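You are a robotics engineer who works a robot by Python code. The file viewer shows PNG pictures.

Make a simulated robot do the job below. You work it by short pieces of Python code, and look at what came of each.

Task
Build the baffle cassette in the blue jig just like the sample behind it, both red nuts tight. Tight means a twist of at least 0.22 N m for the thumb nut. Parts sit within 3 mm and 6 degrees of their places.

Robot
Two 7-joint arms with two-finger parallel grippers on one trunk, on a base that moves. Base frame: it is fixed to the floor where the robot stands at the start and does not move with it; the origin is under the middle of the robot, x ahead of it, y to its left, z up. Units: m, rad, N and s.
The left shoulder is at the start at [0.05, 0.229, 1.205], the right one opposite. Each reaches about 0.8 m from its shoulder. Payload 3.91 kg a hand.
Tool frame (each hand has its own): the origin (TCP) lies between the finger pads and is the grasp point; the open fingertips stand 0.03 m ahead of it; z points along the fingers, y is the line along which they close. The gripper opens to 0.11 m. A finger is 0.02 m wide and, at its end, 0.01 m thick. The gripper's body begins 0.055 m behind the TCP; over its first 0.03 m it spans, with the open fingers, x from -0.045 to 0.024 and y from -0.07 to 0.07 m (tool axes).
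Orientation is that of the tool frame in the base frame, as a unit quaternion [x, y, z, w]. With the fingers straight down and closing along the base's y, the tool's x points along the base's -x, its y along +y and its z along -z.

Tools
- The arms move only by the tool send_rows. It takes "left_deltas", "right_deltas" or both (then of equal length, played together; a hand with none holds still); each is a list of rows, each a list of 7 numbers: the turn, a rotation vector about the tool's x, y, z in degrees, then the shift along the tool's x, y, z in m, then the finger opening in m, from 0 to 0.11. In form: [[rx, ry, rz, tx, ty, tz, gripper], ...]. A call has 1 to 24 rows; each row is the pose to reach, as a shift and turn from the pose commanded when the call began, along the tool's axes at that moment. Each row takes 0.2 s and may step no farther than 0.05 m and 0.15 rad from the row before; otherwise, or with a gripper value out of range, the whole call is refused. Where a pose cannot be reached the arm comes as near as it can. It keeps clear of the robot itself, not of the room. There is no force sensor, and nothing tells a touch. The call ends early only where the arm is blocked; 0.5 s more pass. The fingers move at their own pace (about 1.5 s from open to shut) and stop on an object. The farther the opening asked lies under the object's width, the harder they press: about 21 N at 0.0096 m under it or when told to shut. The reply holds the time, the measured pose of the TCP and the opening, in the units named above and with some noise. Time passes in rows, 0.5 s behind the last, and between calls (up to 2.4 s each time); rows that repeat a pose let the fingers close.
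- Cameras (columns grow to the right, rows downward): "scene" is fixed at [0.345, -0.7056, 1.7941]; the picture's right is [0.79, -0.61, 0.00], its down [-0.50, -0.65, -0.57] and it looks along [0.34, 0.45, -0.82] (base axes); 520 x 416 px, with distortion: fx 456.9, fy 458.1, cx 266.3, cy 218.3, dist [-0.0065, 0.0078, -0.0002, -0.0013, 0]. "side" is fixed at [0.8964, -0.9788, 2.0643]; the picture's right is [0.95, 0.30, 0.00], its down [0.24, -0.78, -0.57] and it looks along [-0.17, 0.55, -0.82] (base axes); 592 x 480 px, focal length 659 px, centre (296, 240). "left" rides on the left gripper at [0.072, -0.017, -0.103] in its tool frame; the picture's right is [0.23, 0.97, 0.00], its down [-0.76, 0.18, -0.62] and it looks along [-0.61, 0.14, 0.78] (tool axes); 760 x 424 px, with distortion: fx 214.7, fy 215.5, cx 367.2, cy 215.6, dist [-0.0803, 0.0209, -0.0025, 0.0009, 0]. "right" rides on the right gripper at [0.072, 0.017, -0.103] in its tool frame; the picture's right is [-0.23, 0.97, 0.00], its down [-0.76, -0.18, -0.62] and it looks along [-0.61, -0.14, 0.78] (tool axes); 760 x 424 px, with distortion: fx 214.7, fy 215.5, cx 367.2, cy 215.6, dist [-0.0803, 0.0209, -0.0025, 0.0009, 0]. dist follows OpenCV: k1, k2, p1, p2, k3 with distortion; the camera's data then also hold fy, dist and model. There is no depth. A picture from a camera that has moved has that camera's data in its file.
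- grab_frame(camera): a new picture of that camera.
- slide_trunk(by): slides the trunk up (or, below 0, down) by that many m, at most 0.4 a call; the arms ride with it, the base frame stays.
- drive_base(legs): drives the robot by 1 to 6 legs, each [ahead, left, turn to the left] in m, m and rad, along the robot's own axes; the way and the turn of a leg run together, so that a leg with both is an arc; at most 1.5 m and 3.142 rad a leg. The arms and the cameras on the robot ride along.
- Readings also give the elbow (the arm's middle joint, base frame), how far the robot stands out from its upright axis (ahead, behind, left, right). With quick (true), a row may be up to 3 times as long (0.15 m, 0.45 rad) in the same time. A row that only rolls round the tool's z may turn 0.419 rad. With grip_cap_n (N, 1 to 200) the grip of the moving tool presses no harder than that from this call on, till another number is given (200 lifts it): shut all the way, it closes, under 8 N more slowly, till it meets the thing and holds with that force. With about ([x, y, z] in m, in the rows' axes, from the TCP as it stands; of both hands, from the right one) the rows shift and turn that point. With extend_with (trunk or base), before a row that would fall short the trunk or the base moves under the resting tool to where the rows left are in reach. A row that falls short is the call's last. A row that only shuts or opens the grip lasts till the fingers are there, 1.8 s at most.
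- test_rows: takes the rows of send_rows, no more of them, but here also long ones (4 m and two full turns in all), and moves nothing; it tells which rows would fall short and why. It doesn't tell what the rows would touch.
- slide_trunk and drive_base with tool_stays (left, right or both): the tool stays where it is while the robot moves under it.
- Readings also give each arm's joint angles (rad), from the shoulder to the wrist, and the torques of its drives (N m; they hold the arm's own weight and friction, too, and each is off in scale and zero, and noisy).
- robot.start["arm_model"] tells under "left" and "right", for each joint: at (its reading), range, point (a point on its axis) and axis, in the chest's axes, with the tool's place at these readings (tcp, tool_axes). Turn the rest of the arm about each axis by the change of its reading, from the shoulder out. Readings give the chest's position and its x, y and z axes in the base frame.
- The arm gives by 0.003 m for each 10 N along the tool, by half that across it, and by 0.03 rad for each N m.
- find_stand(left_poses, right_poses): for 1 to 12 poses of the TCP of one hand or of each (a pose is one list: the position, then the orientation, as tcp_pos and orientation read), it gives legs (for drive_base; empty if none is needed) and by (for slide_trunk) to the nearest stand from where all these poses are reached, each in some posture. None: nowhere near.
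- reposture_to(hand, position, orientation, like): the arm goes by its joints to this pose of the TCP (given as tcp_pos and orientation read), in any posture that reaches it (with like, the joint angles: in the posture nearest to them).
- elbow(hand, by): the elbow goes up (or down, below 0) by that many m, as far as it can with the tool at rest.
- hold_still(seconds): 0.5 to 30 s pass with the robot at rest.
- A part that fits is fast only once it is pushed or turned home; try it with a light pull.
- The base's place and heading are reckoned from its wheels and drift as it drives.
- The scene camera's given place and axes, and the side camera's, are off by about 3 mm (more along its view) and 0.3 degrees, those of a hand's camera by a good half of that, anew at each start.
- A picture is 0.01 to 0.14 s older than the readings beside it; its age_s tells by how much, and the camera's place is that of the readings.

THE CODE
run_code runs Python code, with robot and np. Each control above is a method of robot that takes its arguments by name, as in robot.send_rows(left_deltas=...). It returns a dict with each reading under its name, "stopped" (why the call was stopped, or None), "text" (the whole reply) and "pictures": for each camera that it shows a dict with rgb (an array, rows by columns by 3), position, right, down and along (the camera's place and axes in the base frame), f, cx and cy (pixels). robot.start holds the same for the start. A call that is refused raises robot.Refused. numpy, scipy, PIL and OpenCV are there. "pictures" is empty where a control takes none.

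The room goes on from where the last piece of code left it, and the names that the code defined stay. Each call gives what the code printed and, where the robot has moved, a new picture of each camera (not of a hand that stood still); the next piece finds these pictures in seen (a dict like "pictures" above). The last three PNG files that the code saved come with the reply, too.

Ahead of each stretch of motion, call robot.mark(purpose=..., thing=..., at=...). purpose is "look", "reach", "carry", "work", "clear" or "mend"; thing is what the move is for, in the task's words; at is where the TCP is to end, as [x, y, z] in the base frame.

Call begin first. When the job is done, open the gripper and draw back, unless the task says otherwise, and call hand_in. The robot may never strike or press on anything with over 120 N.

Request:
begin()

```text
The code runs in /workdir/runs/start0.
time: 0.0
left_tcp_pos: [0.5036, 0.0517, 1.1747]
left_orientation: [0.0, 1.0, -0.001, 0.0]
left_gripper_width: 0.1101
left_joint angles: [1.92, 0.279, -1.592, 1.288, -1.267, 1.735, -2.112]
left_joint torques: [14.26, 1.17, 5.71, -1.55, -0.06, 0.04, 0.04]
left_elbow: [0.3328, 0.2984, 1.3062]
right_tcp_pos: [0.3231, -0.3561, 1.091]
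right_orientation: [-0.001, 1.0, 0.0, 0.0]
right_gripper_width: 0.1099
right_joint angles: [-0.206, 1.752, 0.393, 2.208, -1.319, 1.609, -2.445]
right_joint torques: [5.92, 9.05, 4.84, -0.88, 0.05, -0.02, -0.24]
right_elbow: [0.0809, -0.534, 1.2618]
trunk travel left (down, up): [-0.425, 0.078]
robot x, y, heading: [-0.0001, -0.0004, 0.003]
stands out: [0.55, 0.295, 0.357, 0.601]
chest position: [0.0006, 0.0004, 1.2047]
chest axes: [[1.0, 0.0, 0.0], [0.0, 1.0, 0.0], [0.0, 0.0, 1.0]]
at 0 s; pictures: scene, right, left, side
```

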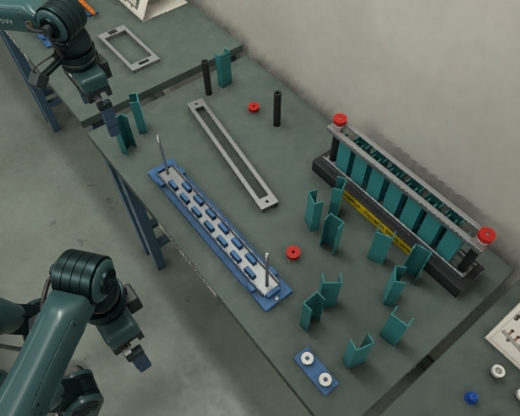

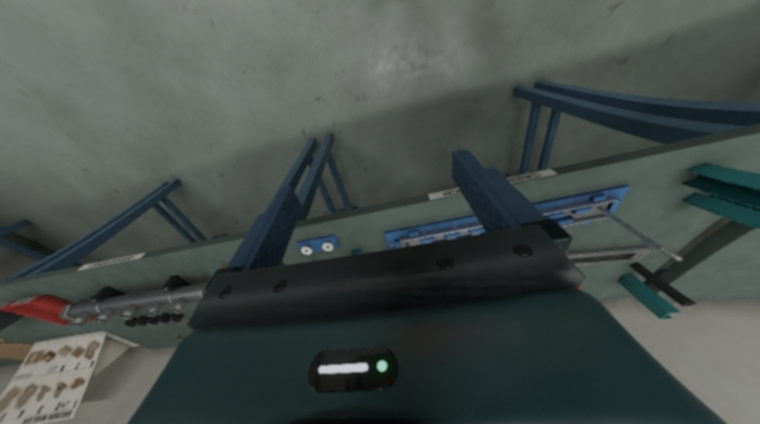

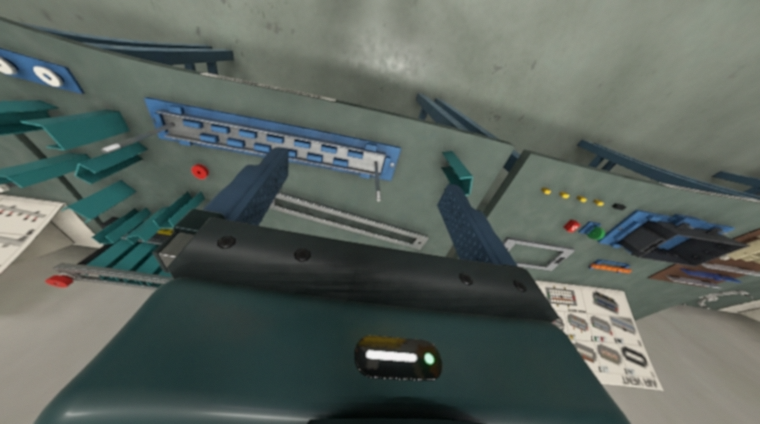

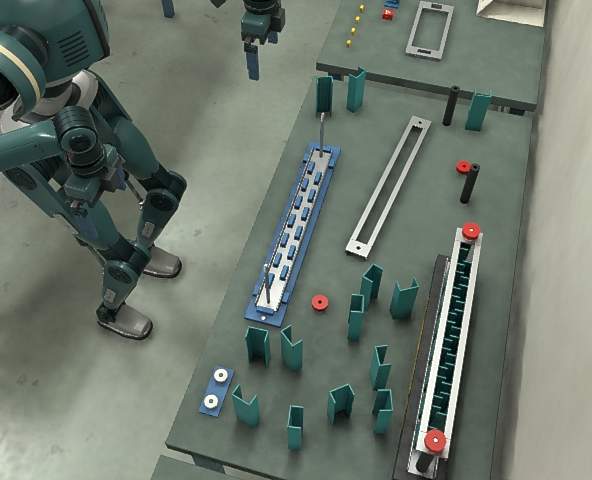

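```python
import numpy as np, cv2
from PIL import Image
print(robot.start.keys())
for k,v in robot.start.items():
    if k not in('pictures',): print(k, v)
for c,p in robot.start['pictures'].items():
    print(c,{k:v for k,v in p.items() if k!='rgb'})
def up(rgb,box,s,name):
    x0,y0,x1,y1=box
    im=cv2.resize(rgb[y0:y1,x0:x1],None,fx=s,fy=s,interpolation=cv2.INTER_CUBIC)
    Image.fromarray(im).save(name)
P=robot.start['pictures']
up(P['scene']['rgb'],(290,90,520,320),5,'a.png')
up(P['side']['rgb'],(370,200,520,480),5,'b.png')
up(P['side']['rgb'],(220,50,400,340),5,'c.png')
```

```text
dict_keys(['stopped', 'text', 'time', 'left_tcp_pos', 'left_orientation', 'left_gripper_width', 'left_joint angles', 'left_joint torques', 'left_elbow', 'right_tcp_pos', 'right_orientation', 'right_gripper_width', 'right_joint angles', 'right_joint torques', 'right_elbow', 'trunk travel left (down, up)', 'robot x, y, heading', 'stands out', 'chest position', 'chest axes', 'pictures', 'arm_model'])
stopped None
text time: 0.0
left_tcp_pos: [0.5036, 0.0517, 1.1747]
left_orientation: [0.0, 1.0, -0.001, 0.0]
left_gripper_width: 0.1101
left_joint angles: [1.92, 0.279, -1.592, 1.288, -1.267, 1.735, -2.112]
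left_joint torques: [14.26, 1.17, 5.71, -1.55, -0.06, 0.04, 0.04]
left_elbow: [0.3328, 0.2984, 1.3062]
right_tcp_pos: [0.3231, -0.3561, 1.091]
right_orientation: [-0.001, 1.0, 0.0, 0.0]
right_gripper_width: 0.1099
right_joint angles: [-0.206, 1.752, 0.393, 2.208, -1.319, 1.609, -2.445]
right_joint torques: [5.92, 9.05, 4.84, -0.88, 0.05, -0.02, -0.24]
right_elbow: [0.0809, -0.534, 1.2618]
trunk travel left (down, up): [-0.425, 0.078]
robot x, y, heading: [-0.0001, -0.0004, 0.003]
stands out: [0.55, 0.295, 0.357, 0.601]
chest position: [0.0006, 0.0004, 1.2047]
chest axes: [[1.0, 0.0, 0.0], [0.0, 1.0, 0.0], [0.0, 0.0, 1.0]]
time 0.0
left_tcp_pos [0.5036, 0.0517, 1.1747]
left_orientation [0.0, 1.0, -0.001, 0.0]
left_gripper_width 0.1101
left_joint angles [1.92, 0.279, -1.592, 1.288, -1.267, 1.735, -2.112]
left_joint torques [14.26, 1.17, 5.71, -1.55, -0.06, 0.04, 0.04]
left_elbow [0.3328, 0.2984, 1.3062]
right_tcp_pos [0.3231, -0.3561, 1.091]
right_orientation [-0.001, 1.0, 0.0, 0.0]
right_gripper_width 0.1099
right_joint angles [-0.206, 1.752, 0.393, 2.208, -1.319, 1.609, -2.445]
right_joint torques [5.92, 9.05, 4.84, -0.88, 0.05, -0.02, -0.24]
right_elbow [0.0809, -0.534, 1.2618]
trunk travel left (down, up) [-0.425, 0.078]
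robot x, y, heading [-0.0001, -0.0004, 0.003]
stands out [0.55, 0.295, 0.357, 0.601]
chest position [0.0006, 0.0004, 1.2047]
chest axes [[1.0, 0.0, 0.0], [0.0, 1.0, 0.0], [0.0, 0.0, 1.0]]
arm_model {'left': {'at': [1.91934, 0.27943, -1.59191, 1.28823, -1.26763, 1.73433, -2.11132], 'range': [[-1.15192, 2.96706], [-0.40143, 2.56563], [-2.56563, 2.56563], [0.03491, 2.51327], [-2.86234, 2.86234], [-2.00713, 2.00713], [-3.00197, 3.00197]], 'point': [[0.05, 0.1646, 0.0], [0.05, 0.229, 0.0], [0.134, 0.2546, 0.0305], [0.3354, 0.2953, 0.1032], [0.4, 0.2247, 0.1248], [0.5036, 0.0521, 0.158], [0.5036, 0.0521, 0.103]], 'axis': [[0.0, -1.0, 0.0], [-0.3415, 0.0, 0.9399], [-0.9034, -0.2758, -0.3282], [0.3359, 0.0203, -0.9417], [-0.5077, 0.846, -0.1629], [0.8575, 0.5145, -0.0001], [0.0, 0.0001, 1.0]], 'slides': [False, False, False, False, False, False, False], 'tcp': [0.5036, 0.0521, -0.032], 'tool_axes': [[-1.0, 0.0, 0.0], [0.0, 1.0, -0.0001], [0.0, -0.0001, -1.0]]}, 'right': {'at': [-0.20682, 1.75283, 0.39235, 2.20749, -1.31982, 1.60937, -2.44521], 'range': [[-1.15192, 2.96706], [-0.40143, 2.56563], [-2.56563, 2.56563], [0.03491, 2.51327], [-2.86234, 2.86234], [-2.00713, 2.00713], [-3.00197, 3.00197]], 'point': [[0.05, -0.1646, 0.0], [0.05, -0.229, 0.0], [0.0535, -0.3205, 0.0165], [0.0811, -0.5325, 0.0585], [0.1671, -0.486, 0.0671], [0.3236, -0.3554, 0.0749], [0.3236, -0.3554, 0.0199]], 'axis': [[0.0, -1.0, 0.0], [-0.9787, 0.0, 0.2053], [0.0372, -0.9835, 0.1771], [-0.1876, 0.1672, 0.9679], [0.7672, 0.6403, 0.0381], [-0.6408, 0.7677, -0.0003], [-0.0002, -0.0006, -1.0]], 'slides': [False, False, False, False, False, False, False], 'tcp': [0.3235, -0.3555, -0.1151], 'tool_axes': [[-1.0, 0.0008, 0.0002], [0.0008, 1.0, -0.0006], [-0.0002, -0.0006, -1.0]]}}
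scene {'position': array([ 0.345 , -0.7056,  1.7941]), 'right': array([ 0.7945, -0.6072,  0.    ]), 'down': array([-0.5001, -0.6544, -0.5672]), 'along': array([ 0.3444,  0.4507, -0.8236]), 'f': 456.9, 'cx': 266.3, 'cy': 218.3, 'fy': 458.1, 'dist': array([-0.0065,  0.0078, -0.0002, -0.0013,  0.    ]), 'model': 'radial', 'age_s': 0.066}
right {'position': array([ 0.2502, -0.3392,  1.1932]), 'right': array([ 0.2287,  0.9735, -0.0014]), 'down': array([ 0.7615, -0.178 ,  0.6233]), 'along': array([ 0.6065, -0.1436, -0.782 ]), 'f': 214.7, 'cx': 367.2, 'cy': 215.6, 'fy': 215.5, 'dist': array([-0.0803,  0.0209, -0.0025,  0.0009,  0.    ]), 'model': 'radial', 'age_s': 0.038}
left {'position': array([0.4299, 0.036 , 1.2766]), 'right': array([-0.2287,  0.9734,  0.    ]), 'down': array([0.762 , 0.179 , 0.6224]), 'along': array([ 0.6059,  0.1425, -0.7827]), 'f': 214.7, 'cx': 367.2, 'cy': 215.6, 'fy': 215.5, 'dist': array([-0.0803,  0.0209, -0.0025,  0.0009,  0.    ]), 'model': 'radial', 'age_s': 0.049}
side {'position': array([ 0.8964, -0.9788,  2.0643]), 'right': array([0.9549, 0.2968, 0.    ]), 'down': array([ 0.2436, -0.7837, -0.5714]), 'along': array([-0.1696,  0.5456, -0.8207]), 'f': 659.4, 'cx': 296.0, 'cy': 240.0, 'age_s': 0.065}
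at 0 s; pictures: a.png, b.png, c.png
```

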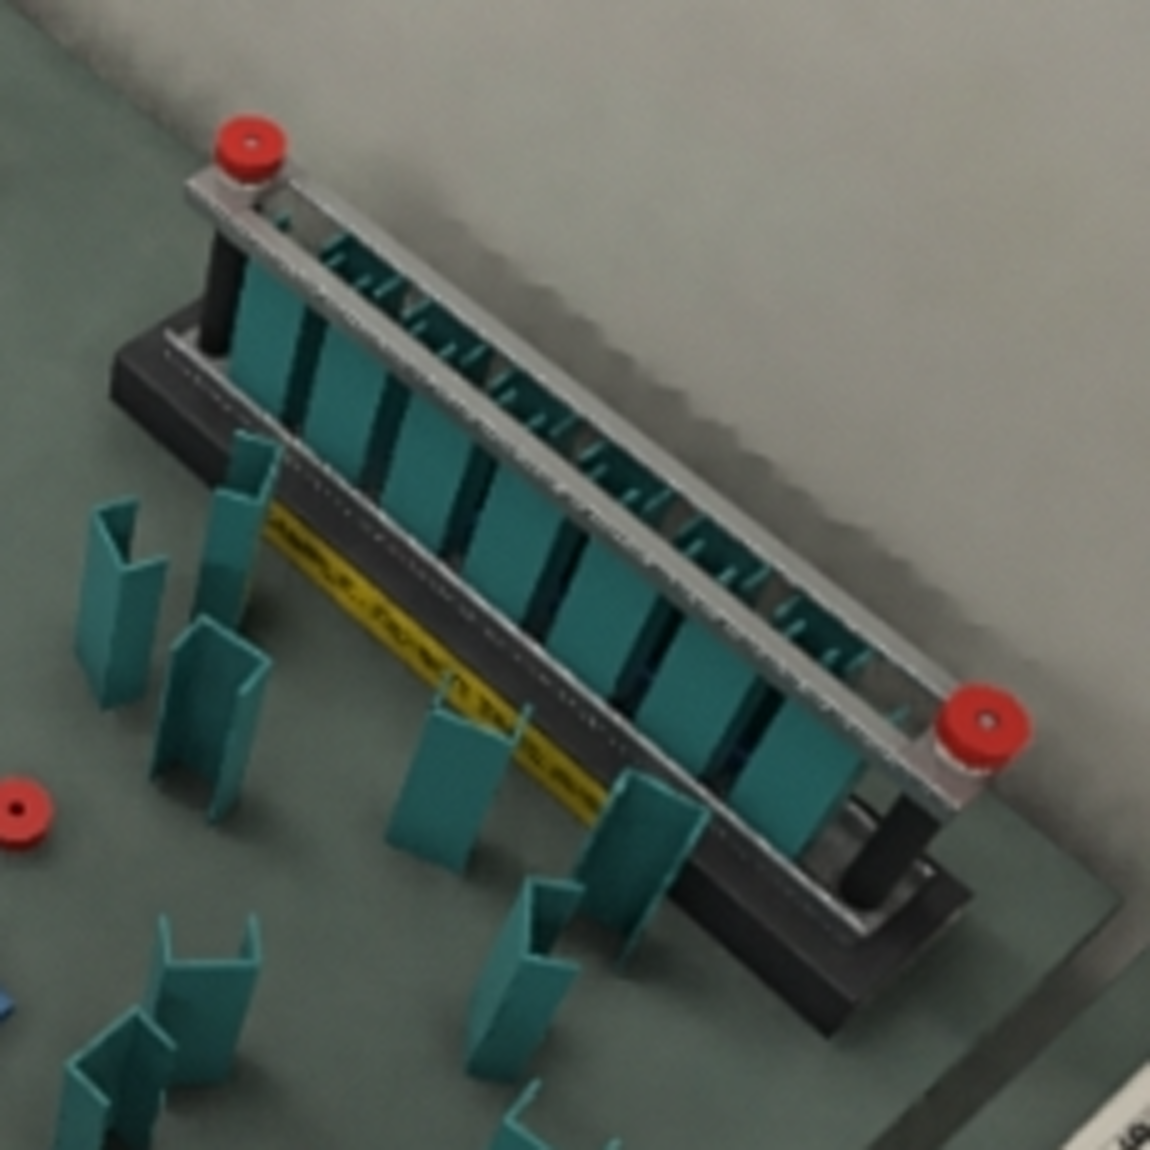

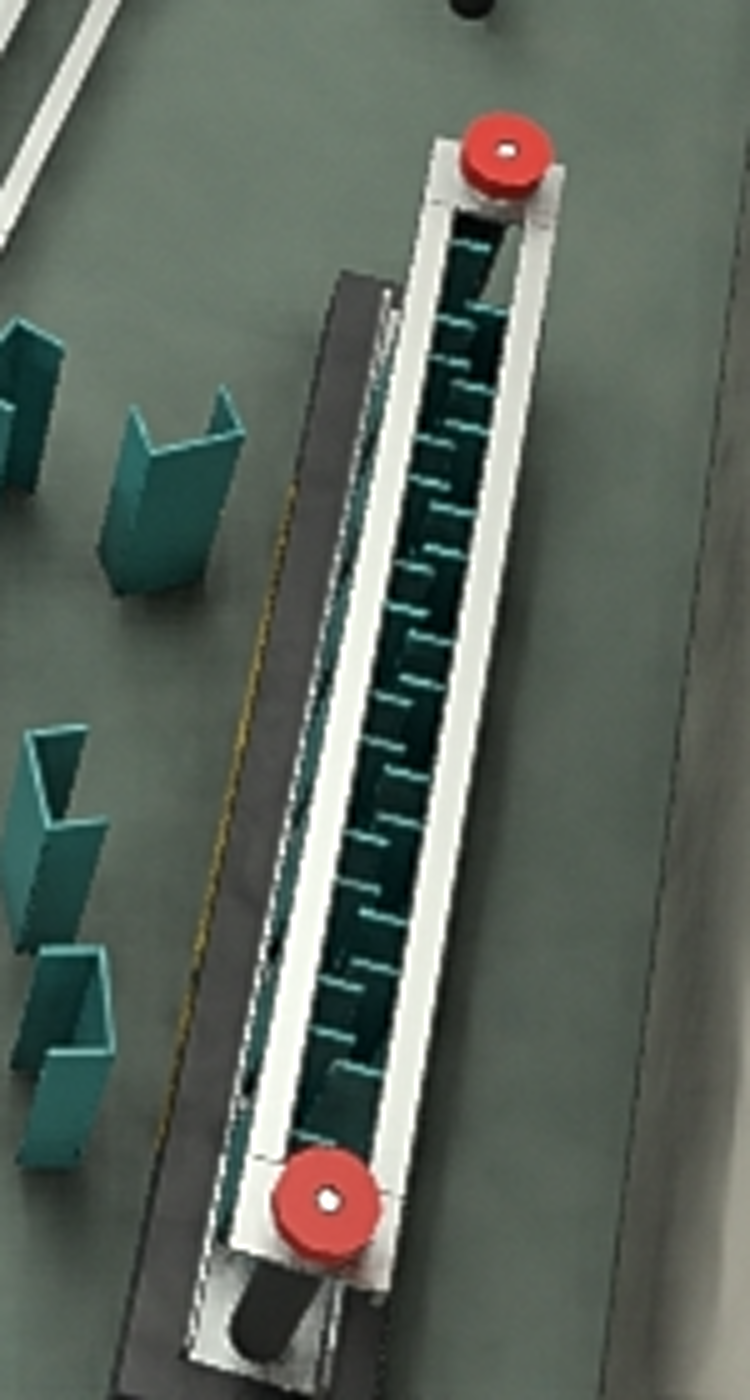

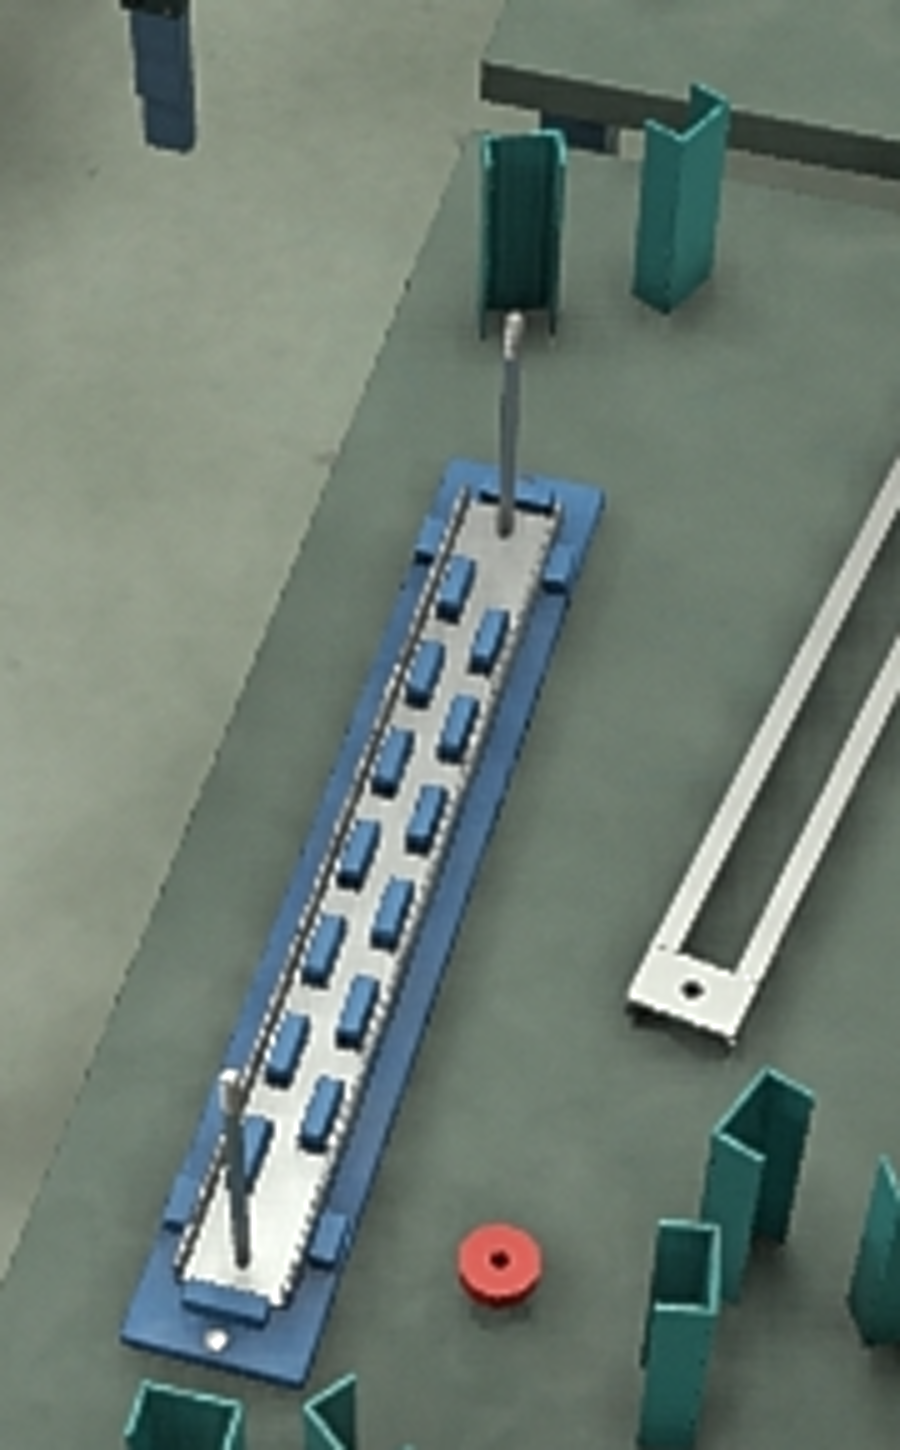

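```python
r=robot.grab_frame(camera='side')
print(r.keys(), r['pictures'].keys(), r['text'])
def avg(cam,n=8):
    fs=[];
    for i in range(n):
        r=robot.grab_frame(camera=cam); p=r['pictures'][cam]; fs.append(p['rgb'].astype(np.float32))
    q=dict(p); q['rgb']=np.clip(np.mean(fs,0),0,255).round().astype(np.uint8); q['f32']=np.mean(fs,0)
    q['t']=r.get('time')
    return q
A={c:avg(c,8) for c in ('scene','side','left','right')}
print([A[c]['t'] for c in A])
up(A['scene']['rgb'],(90,30,330,330),4,'a.png')
up(A['scene']['rgb'],(270,160,450,410),5,'b.png')
up(A['side']['rgb'],(180,250,440,470),5,'c.png')
```

```text
dict_keys(['stopped', 'text', 'taken', 'pictures']) dict_keys(['side']) taken
[None, None, None, None]
at 0 s; pictures: a.png, b.png, c.png
```

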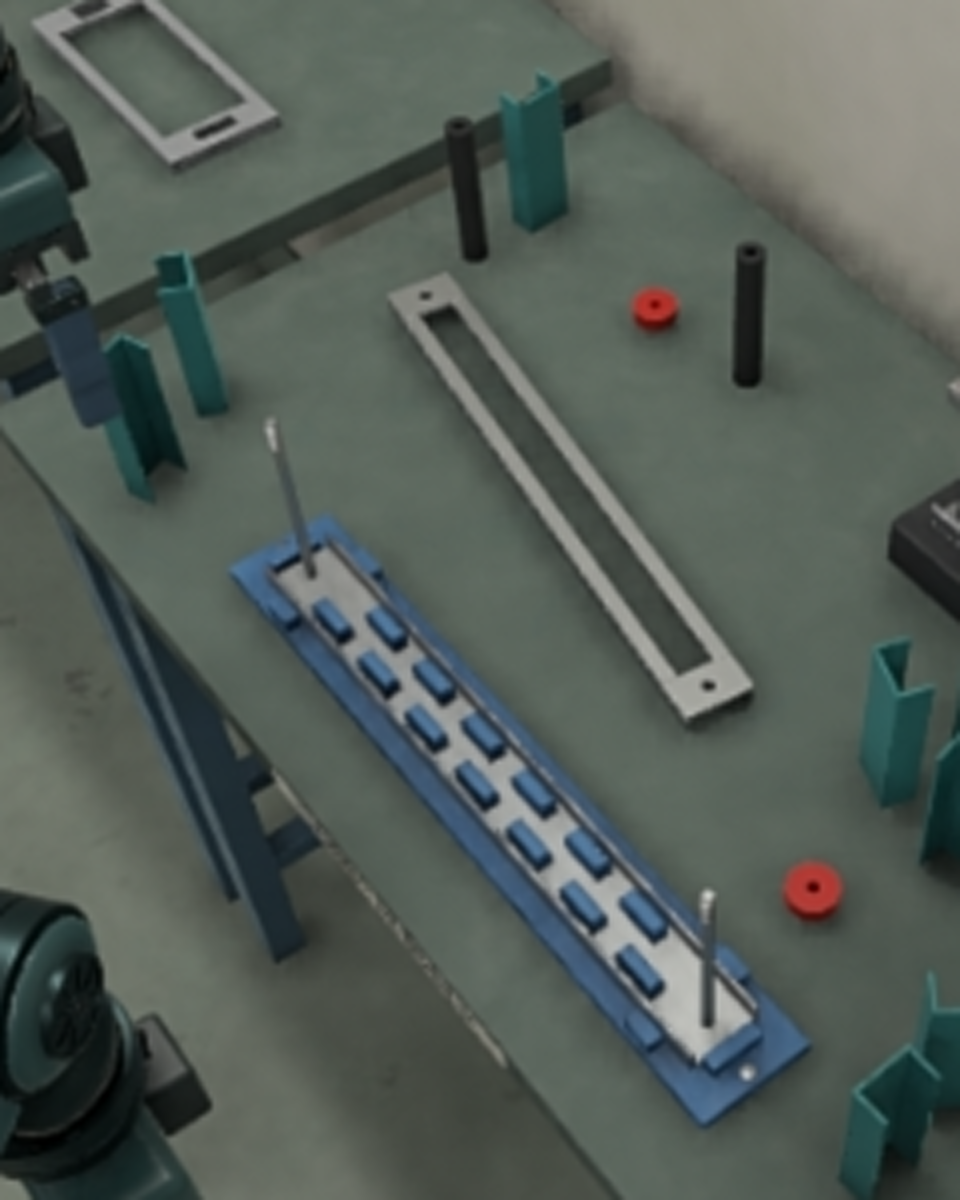

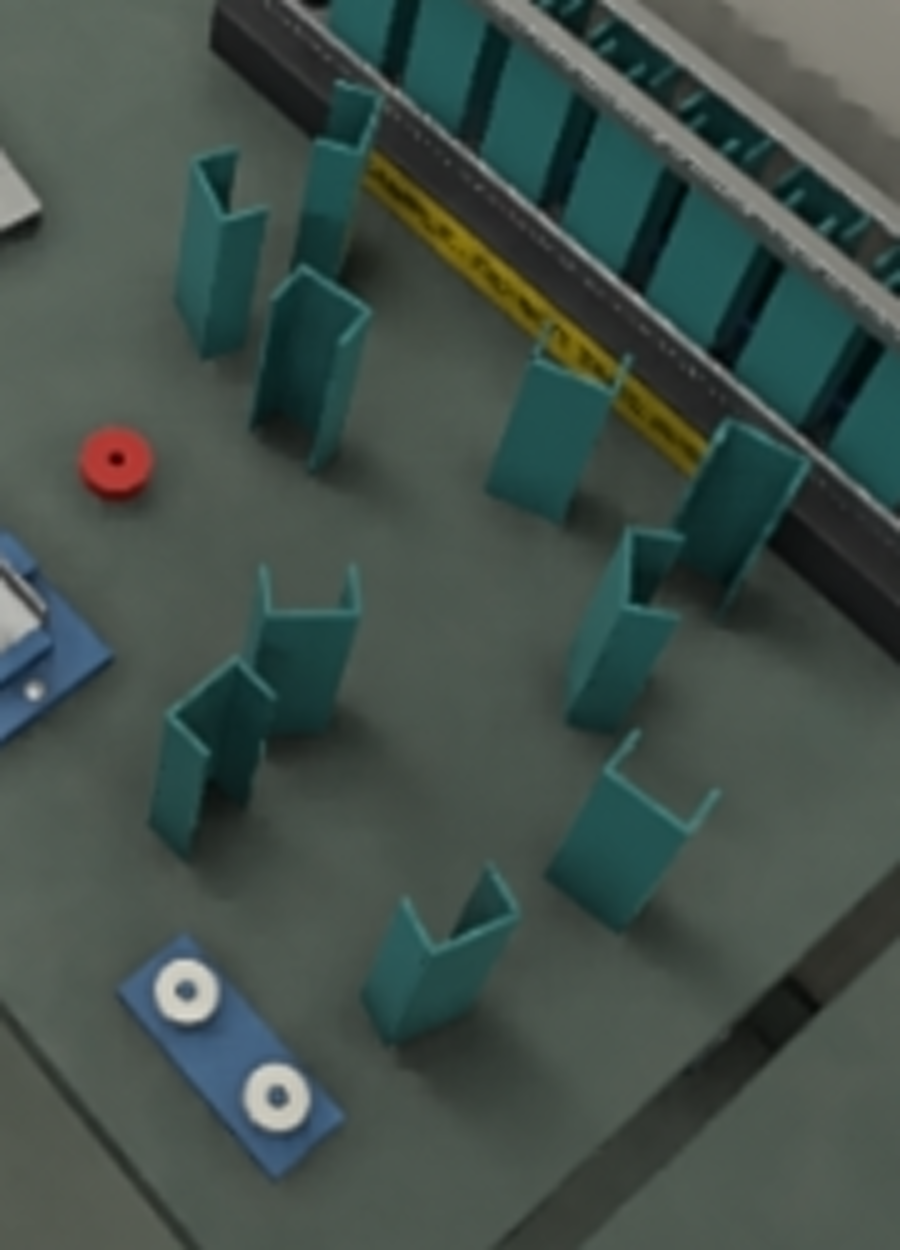

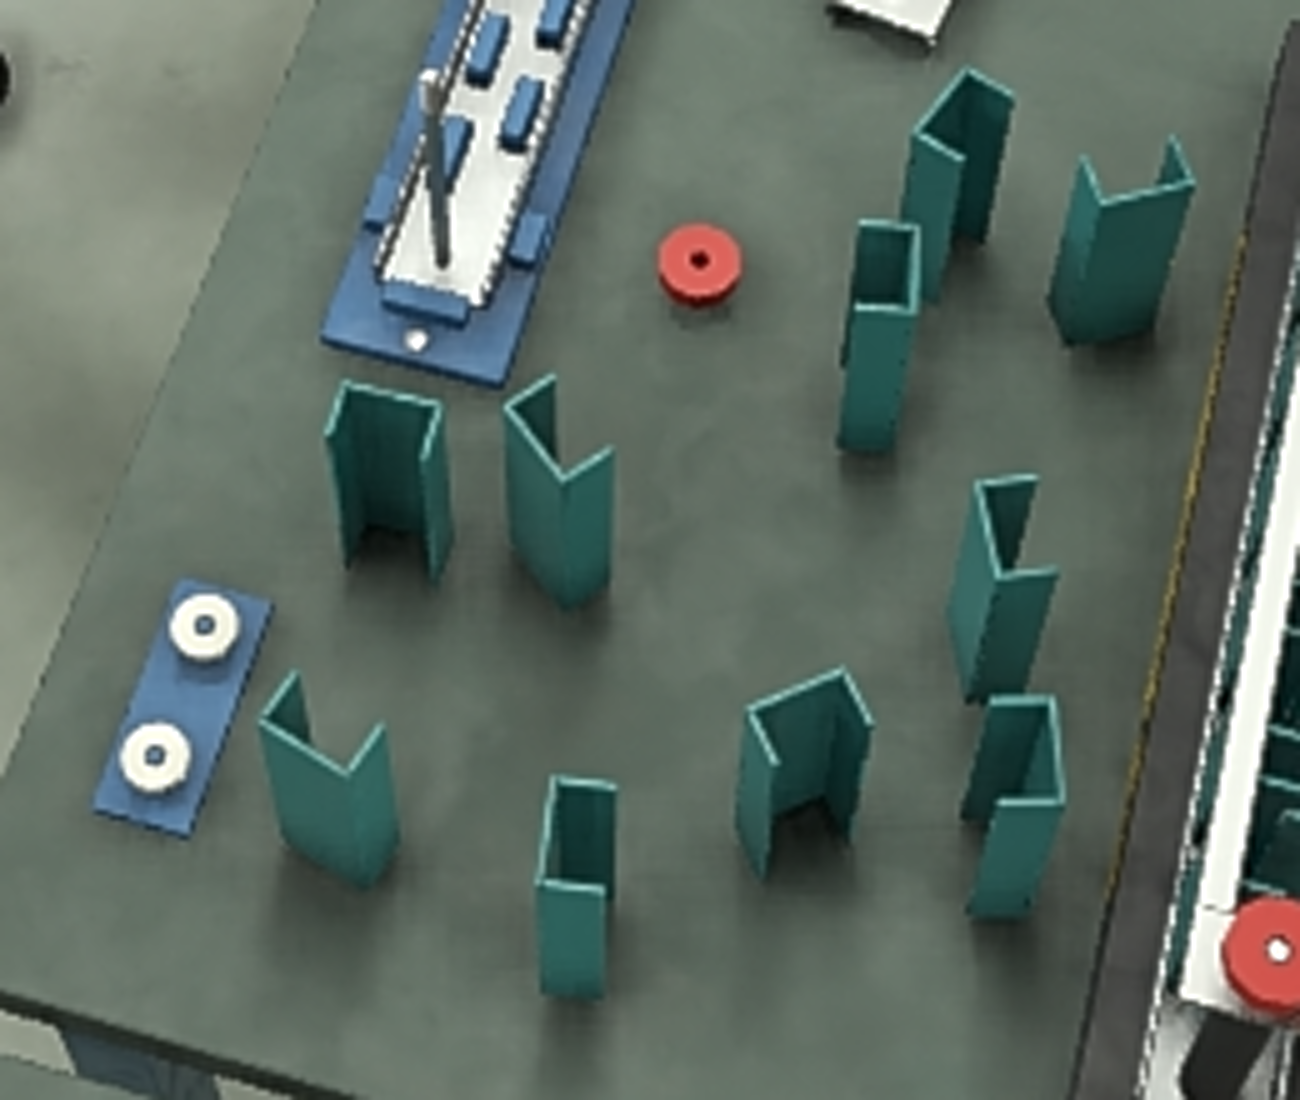

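```python
open('/workdir/h.py','w').write('''
import numpy as np, cv2
from PIL import Image, ImageDraw
from scipy.spatial.transform import Rotation as Rot
def camR(p):
    R=np.array([p['right'],p['down'],p['along']],float)
    u,s,vt=np.linalg.svd(R); return u@vt
def KD(p):
    K=np.array([[p['f'],0,p['cx']],[0,p.get('fy',p['f']),p['cy']],[0,0,1.]])
    return K, np.array(p.get('dist',np.zeros(5)),float)
def proj(p,X):
    X=np.asarray(X,float); sh=X.shape[:-1]; X=X.reshape(-1,3)
    c=(X-p['position'])@camR(p).T
    x=c[:,0]/c[:,2]; y=c[:,1]/c[:,2]
    K,d=KD(p); r2=x*x+y*y
    g=1+d[0]*r2+d[1]*r2**2+d[4]*r2**3
    xd=x*g+2*d[2]*x*y+d[3]*(r2+2*x*x); yd=y*g+d[2]*(r2+2*y*y)+2*d[3]*x*y
    return np.stack([K[0,0]*xd+K[0,2],K[1,1]*yd+K[1,2]],-1).reshape(sh+(2,))
def ray(p,uv):
    K,d=KD(p)
    uv=np.asarray(uv,float); sh=uv.shape[:-1]; uv=uv.reshape(-1,2)
    xd=(uv[:,0]-K[0,2])/K[0,0]; yd=(uv[:,1]-K[1,2])/K[1,1]
    x=xd.copy(); y=yd.copy()
    for i in range(40):
        r2=x*x+y*y; g=1+d[0]*r2+d[1]*r2**2+d[4]*r2**3
        x,y=(xd-2*d[2]*x*y-d[3]*(r2+2*x*x))/g,(yd-d[2]*(r2+2*y*y)-2*d[3]*x*y)/g
    v=np.stack([x,y,np.ones_like(x)],-1)@camR(p)
    v/=np.linalg.norm(v,axis=1)[:,None]
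    return v.reshape(sh+(3,))
def onz(p,uv,z):
    v=ray(p,uv); t=(z-p['position'][2])/v[...,2]
    return p['position']+t[...,None]*v
def tri(*obs):
    M=np.zeros((3,3)); b=np.zeros(3)
    for p,uv in obs:
        v=ray(p,uv); Q=np.eye(3)-np.outer(v,v); M+=Q; b+=Q@p['position']
    X=np.linalg.solve(M,b)
    return X,[np.round(proj(p,X)-np.array(uv),2) for p,uv in obs]
def unz(uv,box,s):
    return (np.array(uv,float)+0.5)/s-0.5+np.array(box[:2])
def zoom(p,box,s,name=None,pts=None,lines=None,grid=0,gamma=1.0):
    x0,y0,x1,y1=[int(round(v)) for v in box]
    rgb=p['f32'] if 'f32' in p else p['rgb'].astype(np.float32)
    M=np.array([[1/s,0,x0+0.5/s-0.5],[0,1/s,y0+0.5/s-0.5]])
    im=cv2.warpAffine(rgb,M,(int((x1-x0)*s),int((y1-y0)*s)),flags=cv2.INTER_CUBIC|cv2.WARP_INVERSE_MAP)
    im=np.ascontiguousarray((255*(np.clip(im,0,255)/255)**gamma).astype(np.uint8))
    f=lambda uv:(np.array(uv,float)-[x0,y0]+0.5)*s-0.5
    if grid:
        for x in range((x0//grid+1)*grid,x1,grid):
            u=int(f([x,0])[0]); cv2.line(im,(u,0),(u,8),(255,255,0),1); cv2.putText(im,str(x),(u-12,20),0,0.4,(255,255,0),1)
        for y in range((y0//grid+1)*grid,y1,grid):
            v=int(f([0,y])[1]); cv2.line(im,(0,v),(8,v),(255,255,0),1); cv2.putText(im,str(y),(10,v+4),0,0.4,(255,255,0),1)
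    if lines is not None:
        for L in lines:
            L=np.asarray(L,float)
            if L.shape[-1]==3:
                L=np.concatenate([np.linspace(L[i],L[i+1],6) for i in range(len(L)-1)]); L=proj(p,L)
            q=f(L)
            if np.all(np.isfinite(q)) and np.abs(q).max()<1e5:
                cv2.polylines(im,[np.round(q*16).astype(np.int32)],False,(255,0,255),1,cv2.LINE_AA,4)
    if pts is not None:
        pts=np.asarray(pts,float)
        if pts.shape[-1]==3: pts=proj(p,pts)
        for q in f(pts.reshape(-1,2)):
            cv2.circle(im,tuple(int(v) for v in np.round(q*16)),32,(255,255,0),-1,cv2.LINE_AA,4)
    if name: Image.fromarray(im).save(name)
    return im
def save(name,*ims,ax=1):
    H=max(i.shape[1-ax] for i in ims)
    ims=[np.pad(i,((0,H-i.shape[0]),(0,4),(0,0))) if ax==1 else np.pad(i,((0,4),(0,H-i.shape[1]),(0,0))) for i in ims]
    Image.fromarray(np.concatenate(ims,ax)).save(name)
def ortho(p,z,xr,yr,res=0.0005,name=None,gamma=1.0):
    # picture: up = +x, left = +y
    xs=np.arange(xr[1],xr[0],-res); ys=np.arange(yr[1],yr[0],-res)
    X=np.stack(list(np.meshgrid(xs,ys,indexing='ij'))+[np.full((len(xs),len(ys)),z)],-1)
    uv=proj(p,X).astype(np.float32)
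    rgb=p['f32'] if 'f32' in p else p['rgb'].astype(np.float32)
    im=cv2.remap(rgb,uv[...,0],uv[...,1],cv2.INTER_CUBIC)
    im=np.ascontiguousarray((255*(np.clip(im,0,255)/255)**gamma).astype(np.uint8))
    if name: Image.fromarray(im).save(name)
    return im
''')
exec(open('/workdir/h.py').read())
np.set_printoptions(precision=4,suppress=True,linewidth=150)
sc,sd=A['scene'],A['side']
b1=(90,30);b2=(270,160);b3=(180,250);b4=(220,50);b5=(290,90);b6=(370,200)
pts={
'jig c1':(unz((707,1124),b1,4),unz((122,1335),b4,5)),
'jig c2':(unz((808,1044),b1,4),unz((302,1381),b4,5)),
'jig c3':(unz((329,513),b1,4),unz((603,491),b4,5)),
'jig c4':(unz((231,569),b1,4),unz((451,458),b4,5)),
'rodR top':(unz((708,896),b1,4),unz((231,1077),b4,5)),
'rodL top':(unz((271,424),b1,4),unz((514,318),b4,5)),
'rodR bot':(unz((708,1022),b1,4),unz((243,1263),b4,5)),
'rodL bot':(unz((310,574),b1,4),unz((505,532),b4,5)),
'nut1':(unz((813,887),b1,4),unz((499,1259),b4,5)),
'frame hole R':(unz((708,685),b1,4),unz((691,989),b4,5)),
'w1':(unz((186,990),b2,5),unz((204,625),b3,5)),
'w2':(unz((277,1097),b2,5),unz((155,755),b3,5)),
'snutL':(unz((251,143),b5,5),unz((507,150),b6,5)),
'snutR':(unz((987,720),b5,5),unz((328,1199),b6,5)),
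'baf c':(unz((435,951),b2,5),unz((541,881),b3,5)),
'baf c2':(unz((516,912),b2,5),unz((553,777),b3,5)),
}
for k,(a,b) in pts.items():
    print(k,*tri((sc,a),(sd,b)))
zoom(sd,(390,70,510,240),6,'a.png',grid=10)
zoom(A['left'],(130,70,500,260),4,'b.png',grid=20)
```

```text
jig c1 [ 0.5952 -0.3787  0.8307] [array([0.06, 0.17]), array([ 0.1 , -0.16])]
jig c2 [ 0.6734 -0.3733  0.8243] [array([0.12, 0.31]), array([ 0.18, -0.32])]
jig c3 [0.663  0.1497 0.8266] [array([0.07, 0.13]), array([ 0.04, -0.16])]
jig c4 [0.5831 0.1475 0.8264] [array([-0.09, -0.17]), array([-0.05,  0.2 ])]
rodR top [ 0.6332 -0.33    0.9777] [array([0.12, 0.31]), array([ 0.16, -0.31])]
rodL top [0.6236 0.1049 0.9756] [array([-0.13, -0.25]), array([-0.07,  0.29])]
rodR bot [ 0.6333 -0.3304  0.8321] [array([0.2 , 0.53]), array([ 0.29, -0.53])]
rodL bot [0.6235 0.1078 0.8276] [array([0.13, 0.26]), array([ 0.09, -0.3 ])]
nut1 [ 0.7376 -0.2985  0.8358] [array([0.14, 0.34]), array([ 0.19, -0.37])]
frame hole R [ 0.7812 -0.1367  0.8322] [array([0.12, 0.29]), array([ 0.14, -0.33])]
w1 [ 0.5967 -0.5174  0.8379] [array([0.22, 0.66]), array([ 0.42, -0.58])]
w2 [ 0.5979 -0.5735  0.8381] [array([0.2 , 0.62]), array([ 0.4 , -0.53])]
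snutL [ 1.0009 -0.1469  1.0049] [array([0.1 , 0.24]), array([ 0.11, -0.31])]
snutR [ 1.0094 -0.5818  1.0072] [array([0.4 , 0.87]), array([ 0.57, -1.05])]
baf c [ 0.7393 -0.5439  0.7153] [array([-0.9 , -2.69]), array([-1.87,  2.59])]
baf c2 [ 0.7406 -0.558   0.8397] [array([-2.88, -9.47]), array([-6.68,  8.59])]
at 0 s; pictures: a.png, b.png
```

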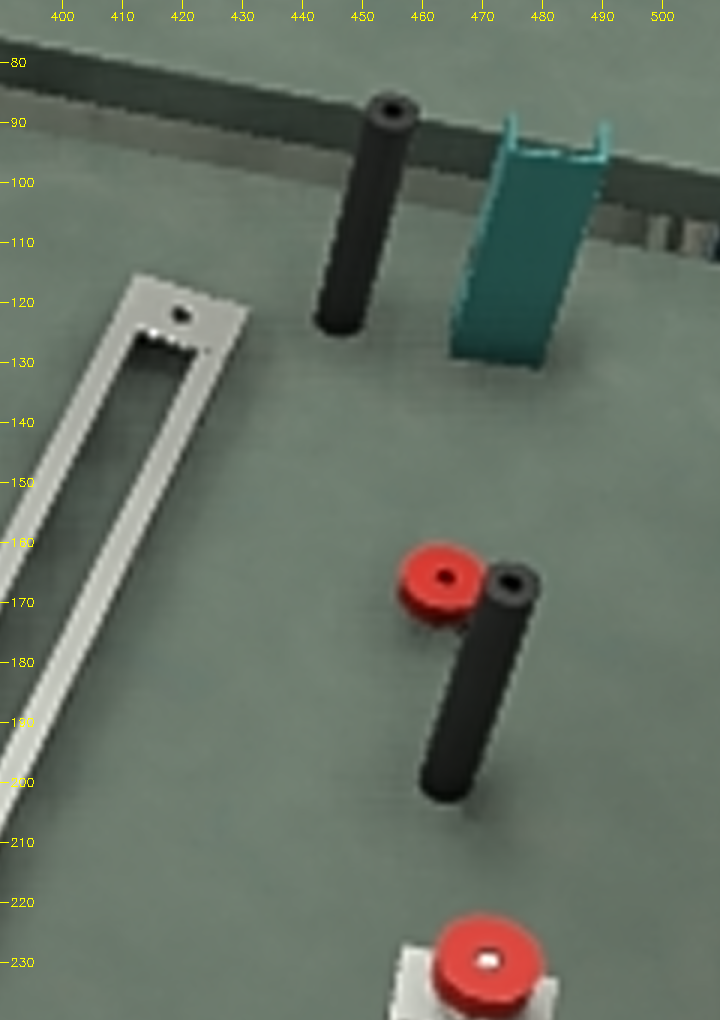

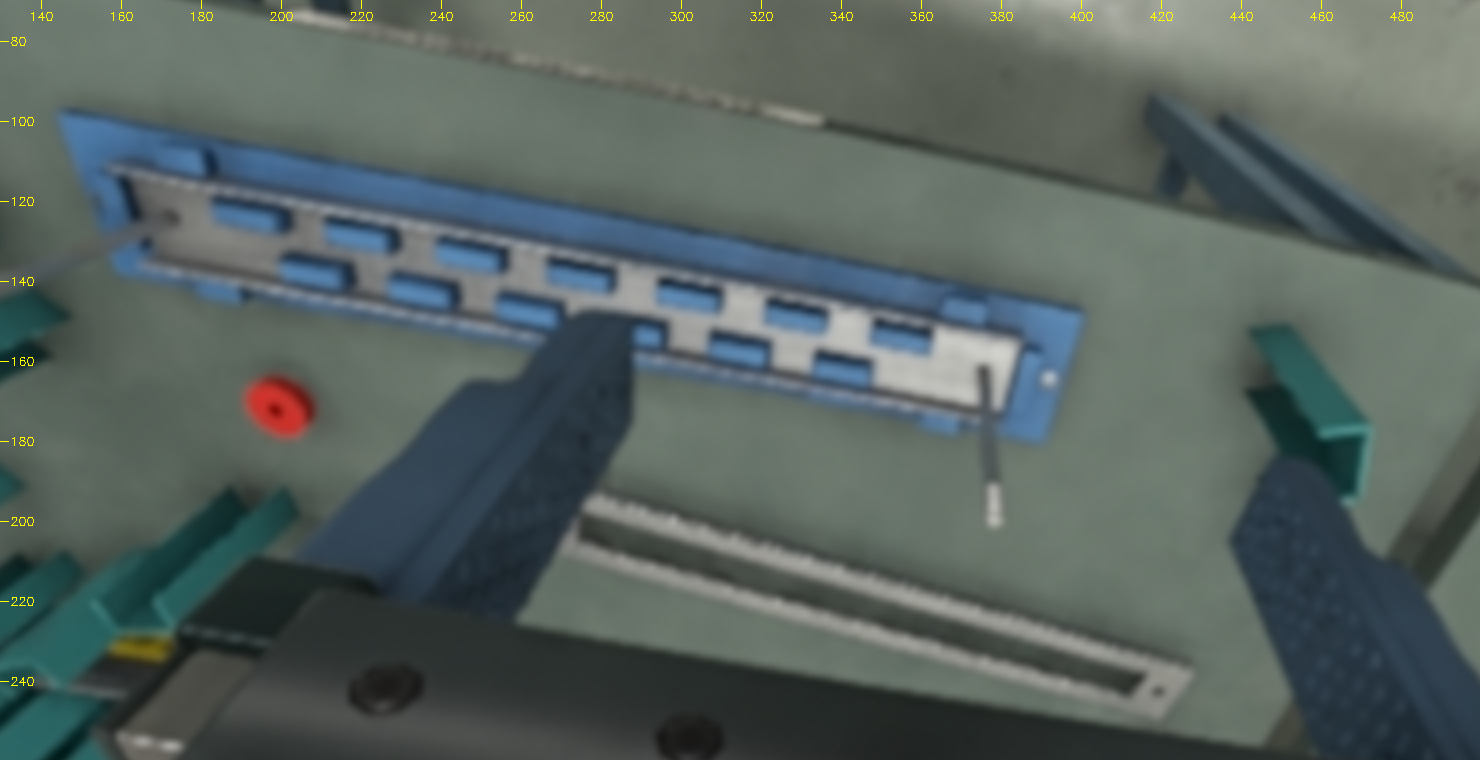

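```python
# baffle top corners: (tip a, corner a, corner b, tip b) in scene and side
B={
'A':([(236,149),(194,155),(222,217),(266,208)],[(1013,97),(968,70),(916,135),(963,157)]),
'B':([(336,84),(379,95),(362,151),(316,142)],[(1173,137),(1193,183),(1104,205),(1084,157)]),
'C':([(275,298),(303,268),(370,313),(343,343)],[(861,222),(917,226),(914,309),(857,305)]),
'D':([(549,325),(538,358),(614,390),(628,355)],[(1036,478),(978,483),(1001,575),(1056,571)]),
'E':([(712,441),(726,423),(806,462),(795,485)],[(991,700),(1052,699),(1062,802),(1000,803)]),
'F':([(681,537),(630,530),(627,605),(679,616)],[(872,725),(843,670),(749,710),(776,764)]),
'G':([(262,568),(266,614),(358,612),(353,568)],[(553,376),(507,406),(563,479),(612,449)]),
'H':([(275,697),(238,660),(169,714),(208,751)],[(425,457),(440,403),(345,384),(328,436)]),
'I':([(637,733),(609,769),(692,831),(718,792)],[(615,785),(554,778),(540,882),(605,889)]),
'J':([(490,866),(516,912),(435,951),(406,900)],[(296,674),(263,718),(347,772),(383,725)]),
}
import itertools
for k,(a,b) in B.items():
    best=None
    for rev in (0,1):
        bb=b[::-1] if rev else b
        res=[tri((sc,unz(u,b2,5)),(sd,unz(v,b3,5))) for u,v in zip(a,bb)]
        e=sum(np.abs(r[1]).sum() for r in res)
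        if best is None or e<best[0]: best=(e,rev,np.array([r[0] for r in res]))
    X=best[2]
    print(k,best[1],round(best[0],1),X.mean(0),X[:,2],np.linalg.norm(np.diff(X,axis=0),axis=1))
im=[ortho(A[c],0.838,(0.56,0.70),(-0.40,0.17),0.0004) for c in ('scene','side','left')]
save('a.png',*im,ax=0)
im=[ortho(A[c],0.972,(0.94,1.07),(-0.62,-0.10),0.0004,gamma=0.7) for c in ('scene','side')]
save('b.png',*im,ax=0)
```

```text
A 0 6.6 [ 0.8346 -0.2571  0.9354] [0.934  0.9365 0.9352 0.9358] [0.0215 0.0377 0.0214]
B 0 5.3 [ 0.9068 -0.2613  0.9337] [0.9331 0.9327 0.9351 0.9338] [0.0217 0.0386 0.0229]
C 0 2.4 [ 0.8217 -0.3358  0.9369] [0.937  0.9367 0.9365 0.9375] [0.022  0.0374 0.0221]
D 0 7.1 [ 0.8955 -0.4276  0.9359] [0.9337 0.9395 0.936  0.9346] [0.024  0.036  0.0212]
E 0 15.0 [ 0.9183 -0.5116  0.9391] [0.9442 0.9337 0.9341 0.9445] [0.0243 0.0377 0.0246]
F 0 9.8 [ 0.8412 -0.5223  0.9365] [0.935  0.9365 0.9381 0.9365] [0.0221 0.0375 0.0218]
G 0 5.8 [ 0.7202 -0.4401  0.9368] [0.9362 0.9361 0.9384 0.9363] [0.0215 0.0381 0.0223]
H 0 5.6 [ 0.6567 -0.4578  0.9388] [0.9382 0.94   0.9381 0.9391] [0.0217 0.0375 0.0226]
I 0 7.4 [ 0.7747 -0.589   0.9384] [0.9375 0.9392 0.9401 0.9368] [0.0217 0.0383 0.0228]
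J 1 7.9 [ 0.675  -0.5773  0.9386] [0.9371 0.9388 0.9403 0.9383] [0.0211 0.0364 0.0215]
at 0 s; pictures: a.png, b.png
```

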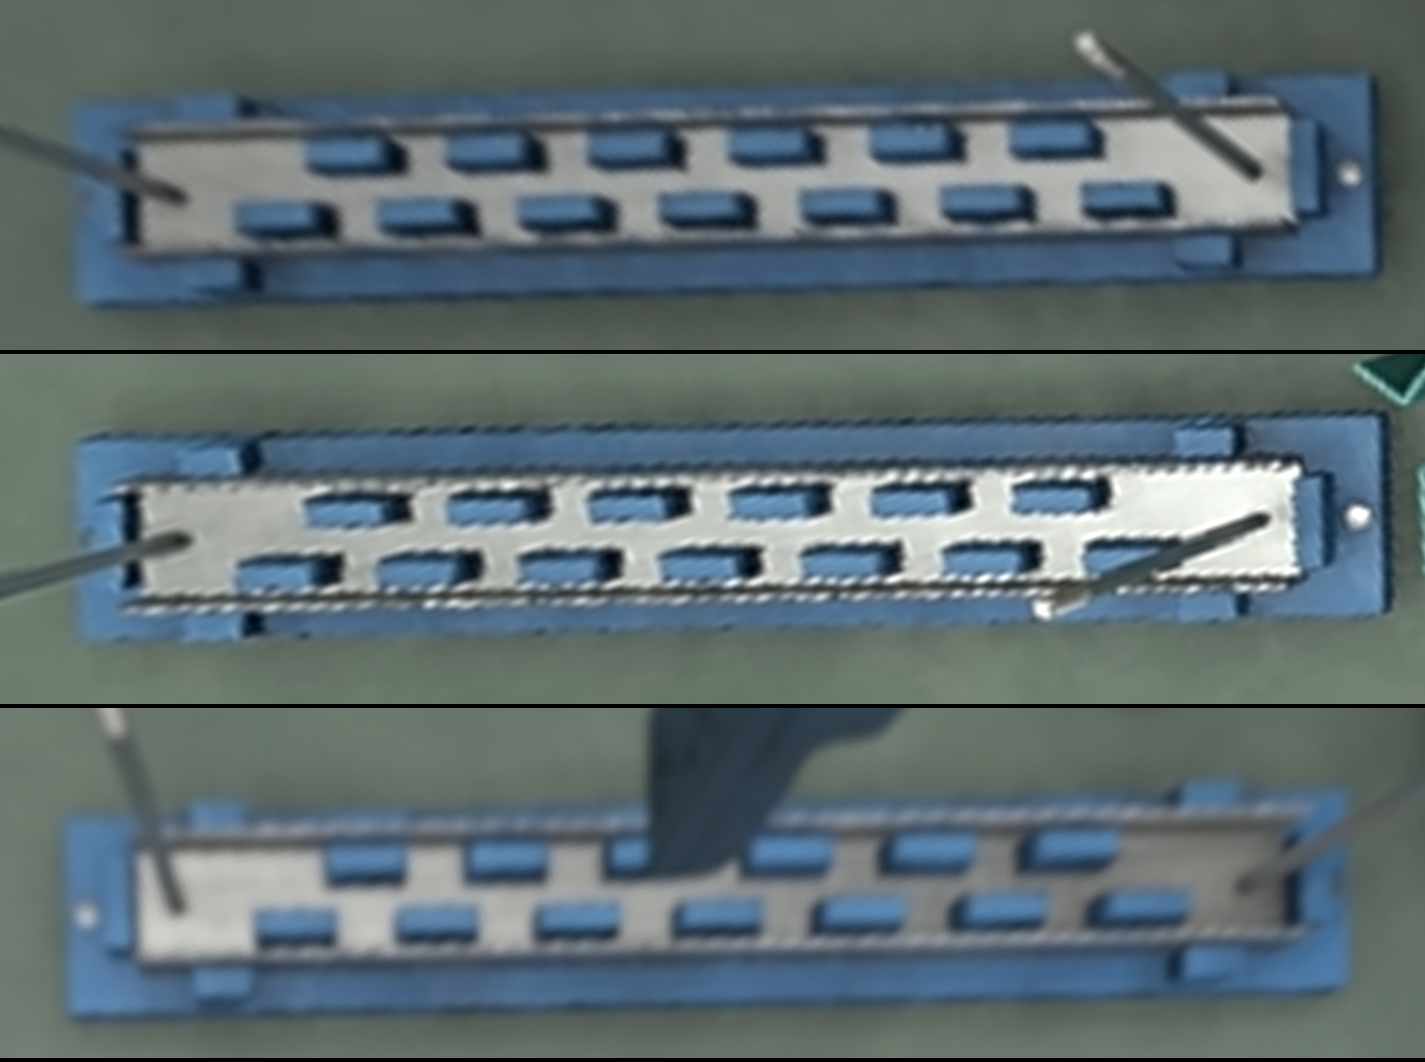

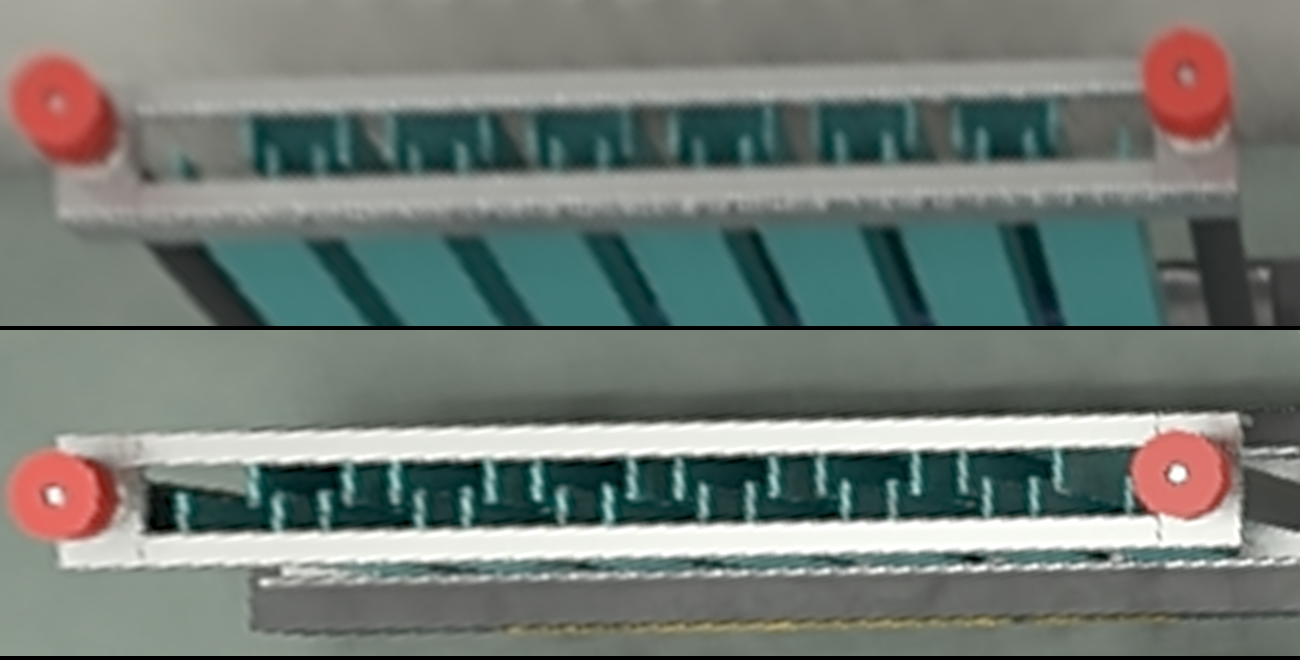

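```python
save('a.png',zoom(sc,(105,40,245,160),7,grid=10))
save('b.png',zoom(sd,(305,60,375,120),10,grid=10),zoom(sd,(455,80,505,140),10,grid=10))
save('c.png',zoom(sd,(0,0,340,480),2.5,grid=20,gamma=0.8))
import shutil,os
print(shutil.which('gcc'),os.cpu_count())
try:
    import numba; print('numba')
except Exception as e: print(e)
for uv in [(166,444),(215,322),(255,226),(311,80),(530,115),(492,478)]: print('table',uv,onz(sd,uv,0.82))
for uv in [(153,330),(182,268),(97,312)]: print('foot',uv,onz(sd,uv,0.02))
for uv in [(186,185),(140,280)]:
    print('knee',[onz(sd,uv,z) for z in (0.4,0.5,0.6)])
```

```text
None 2
No module named 'numba'
table (166, 444) [ 0.544  -0.6736  0.82  ]
table (215, 322) [ 0.5383 -0.4043  0.82  ]
table (255, 226) [ 0.5361 -0.1419  0.82  ]
table (311, 80) [0.5188 0.3759 0.82  ]
table (530, 115) [1.1114 0.4177 0.82  ]
table (492, 478) [ 1.1414 -0.5535  0.82  ]
foot (153, 330) [ 0.1151 -0.1274  0.02  ]
foot (182, 268) [0.1117 0.1366 0.02  ]
foot (97, 312) [-0.1018 -0.1212  0.02  ]
knee [array([0.1446, 0.23  , 0.4   ]), array([0.1897, 0.1574, 0.5   ]), array([0.2349, 0.0848, 0.6   ])]
knee [array([ 0.1556, -0.1463,  0.4   ]), array([ 0.2001, -0.1963,  0.5   ]), array([ 0.2446, -0.2463,  0.6   ])]
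at 0 s; pictures: a.png, b.png, c.png
```

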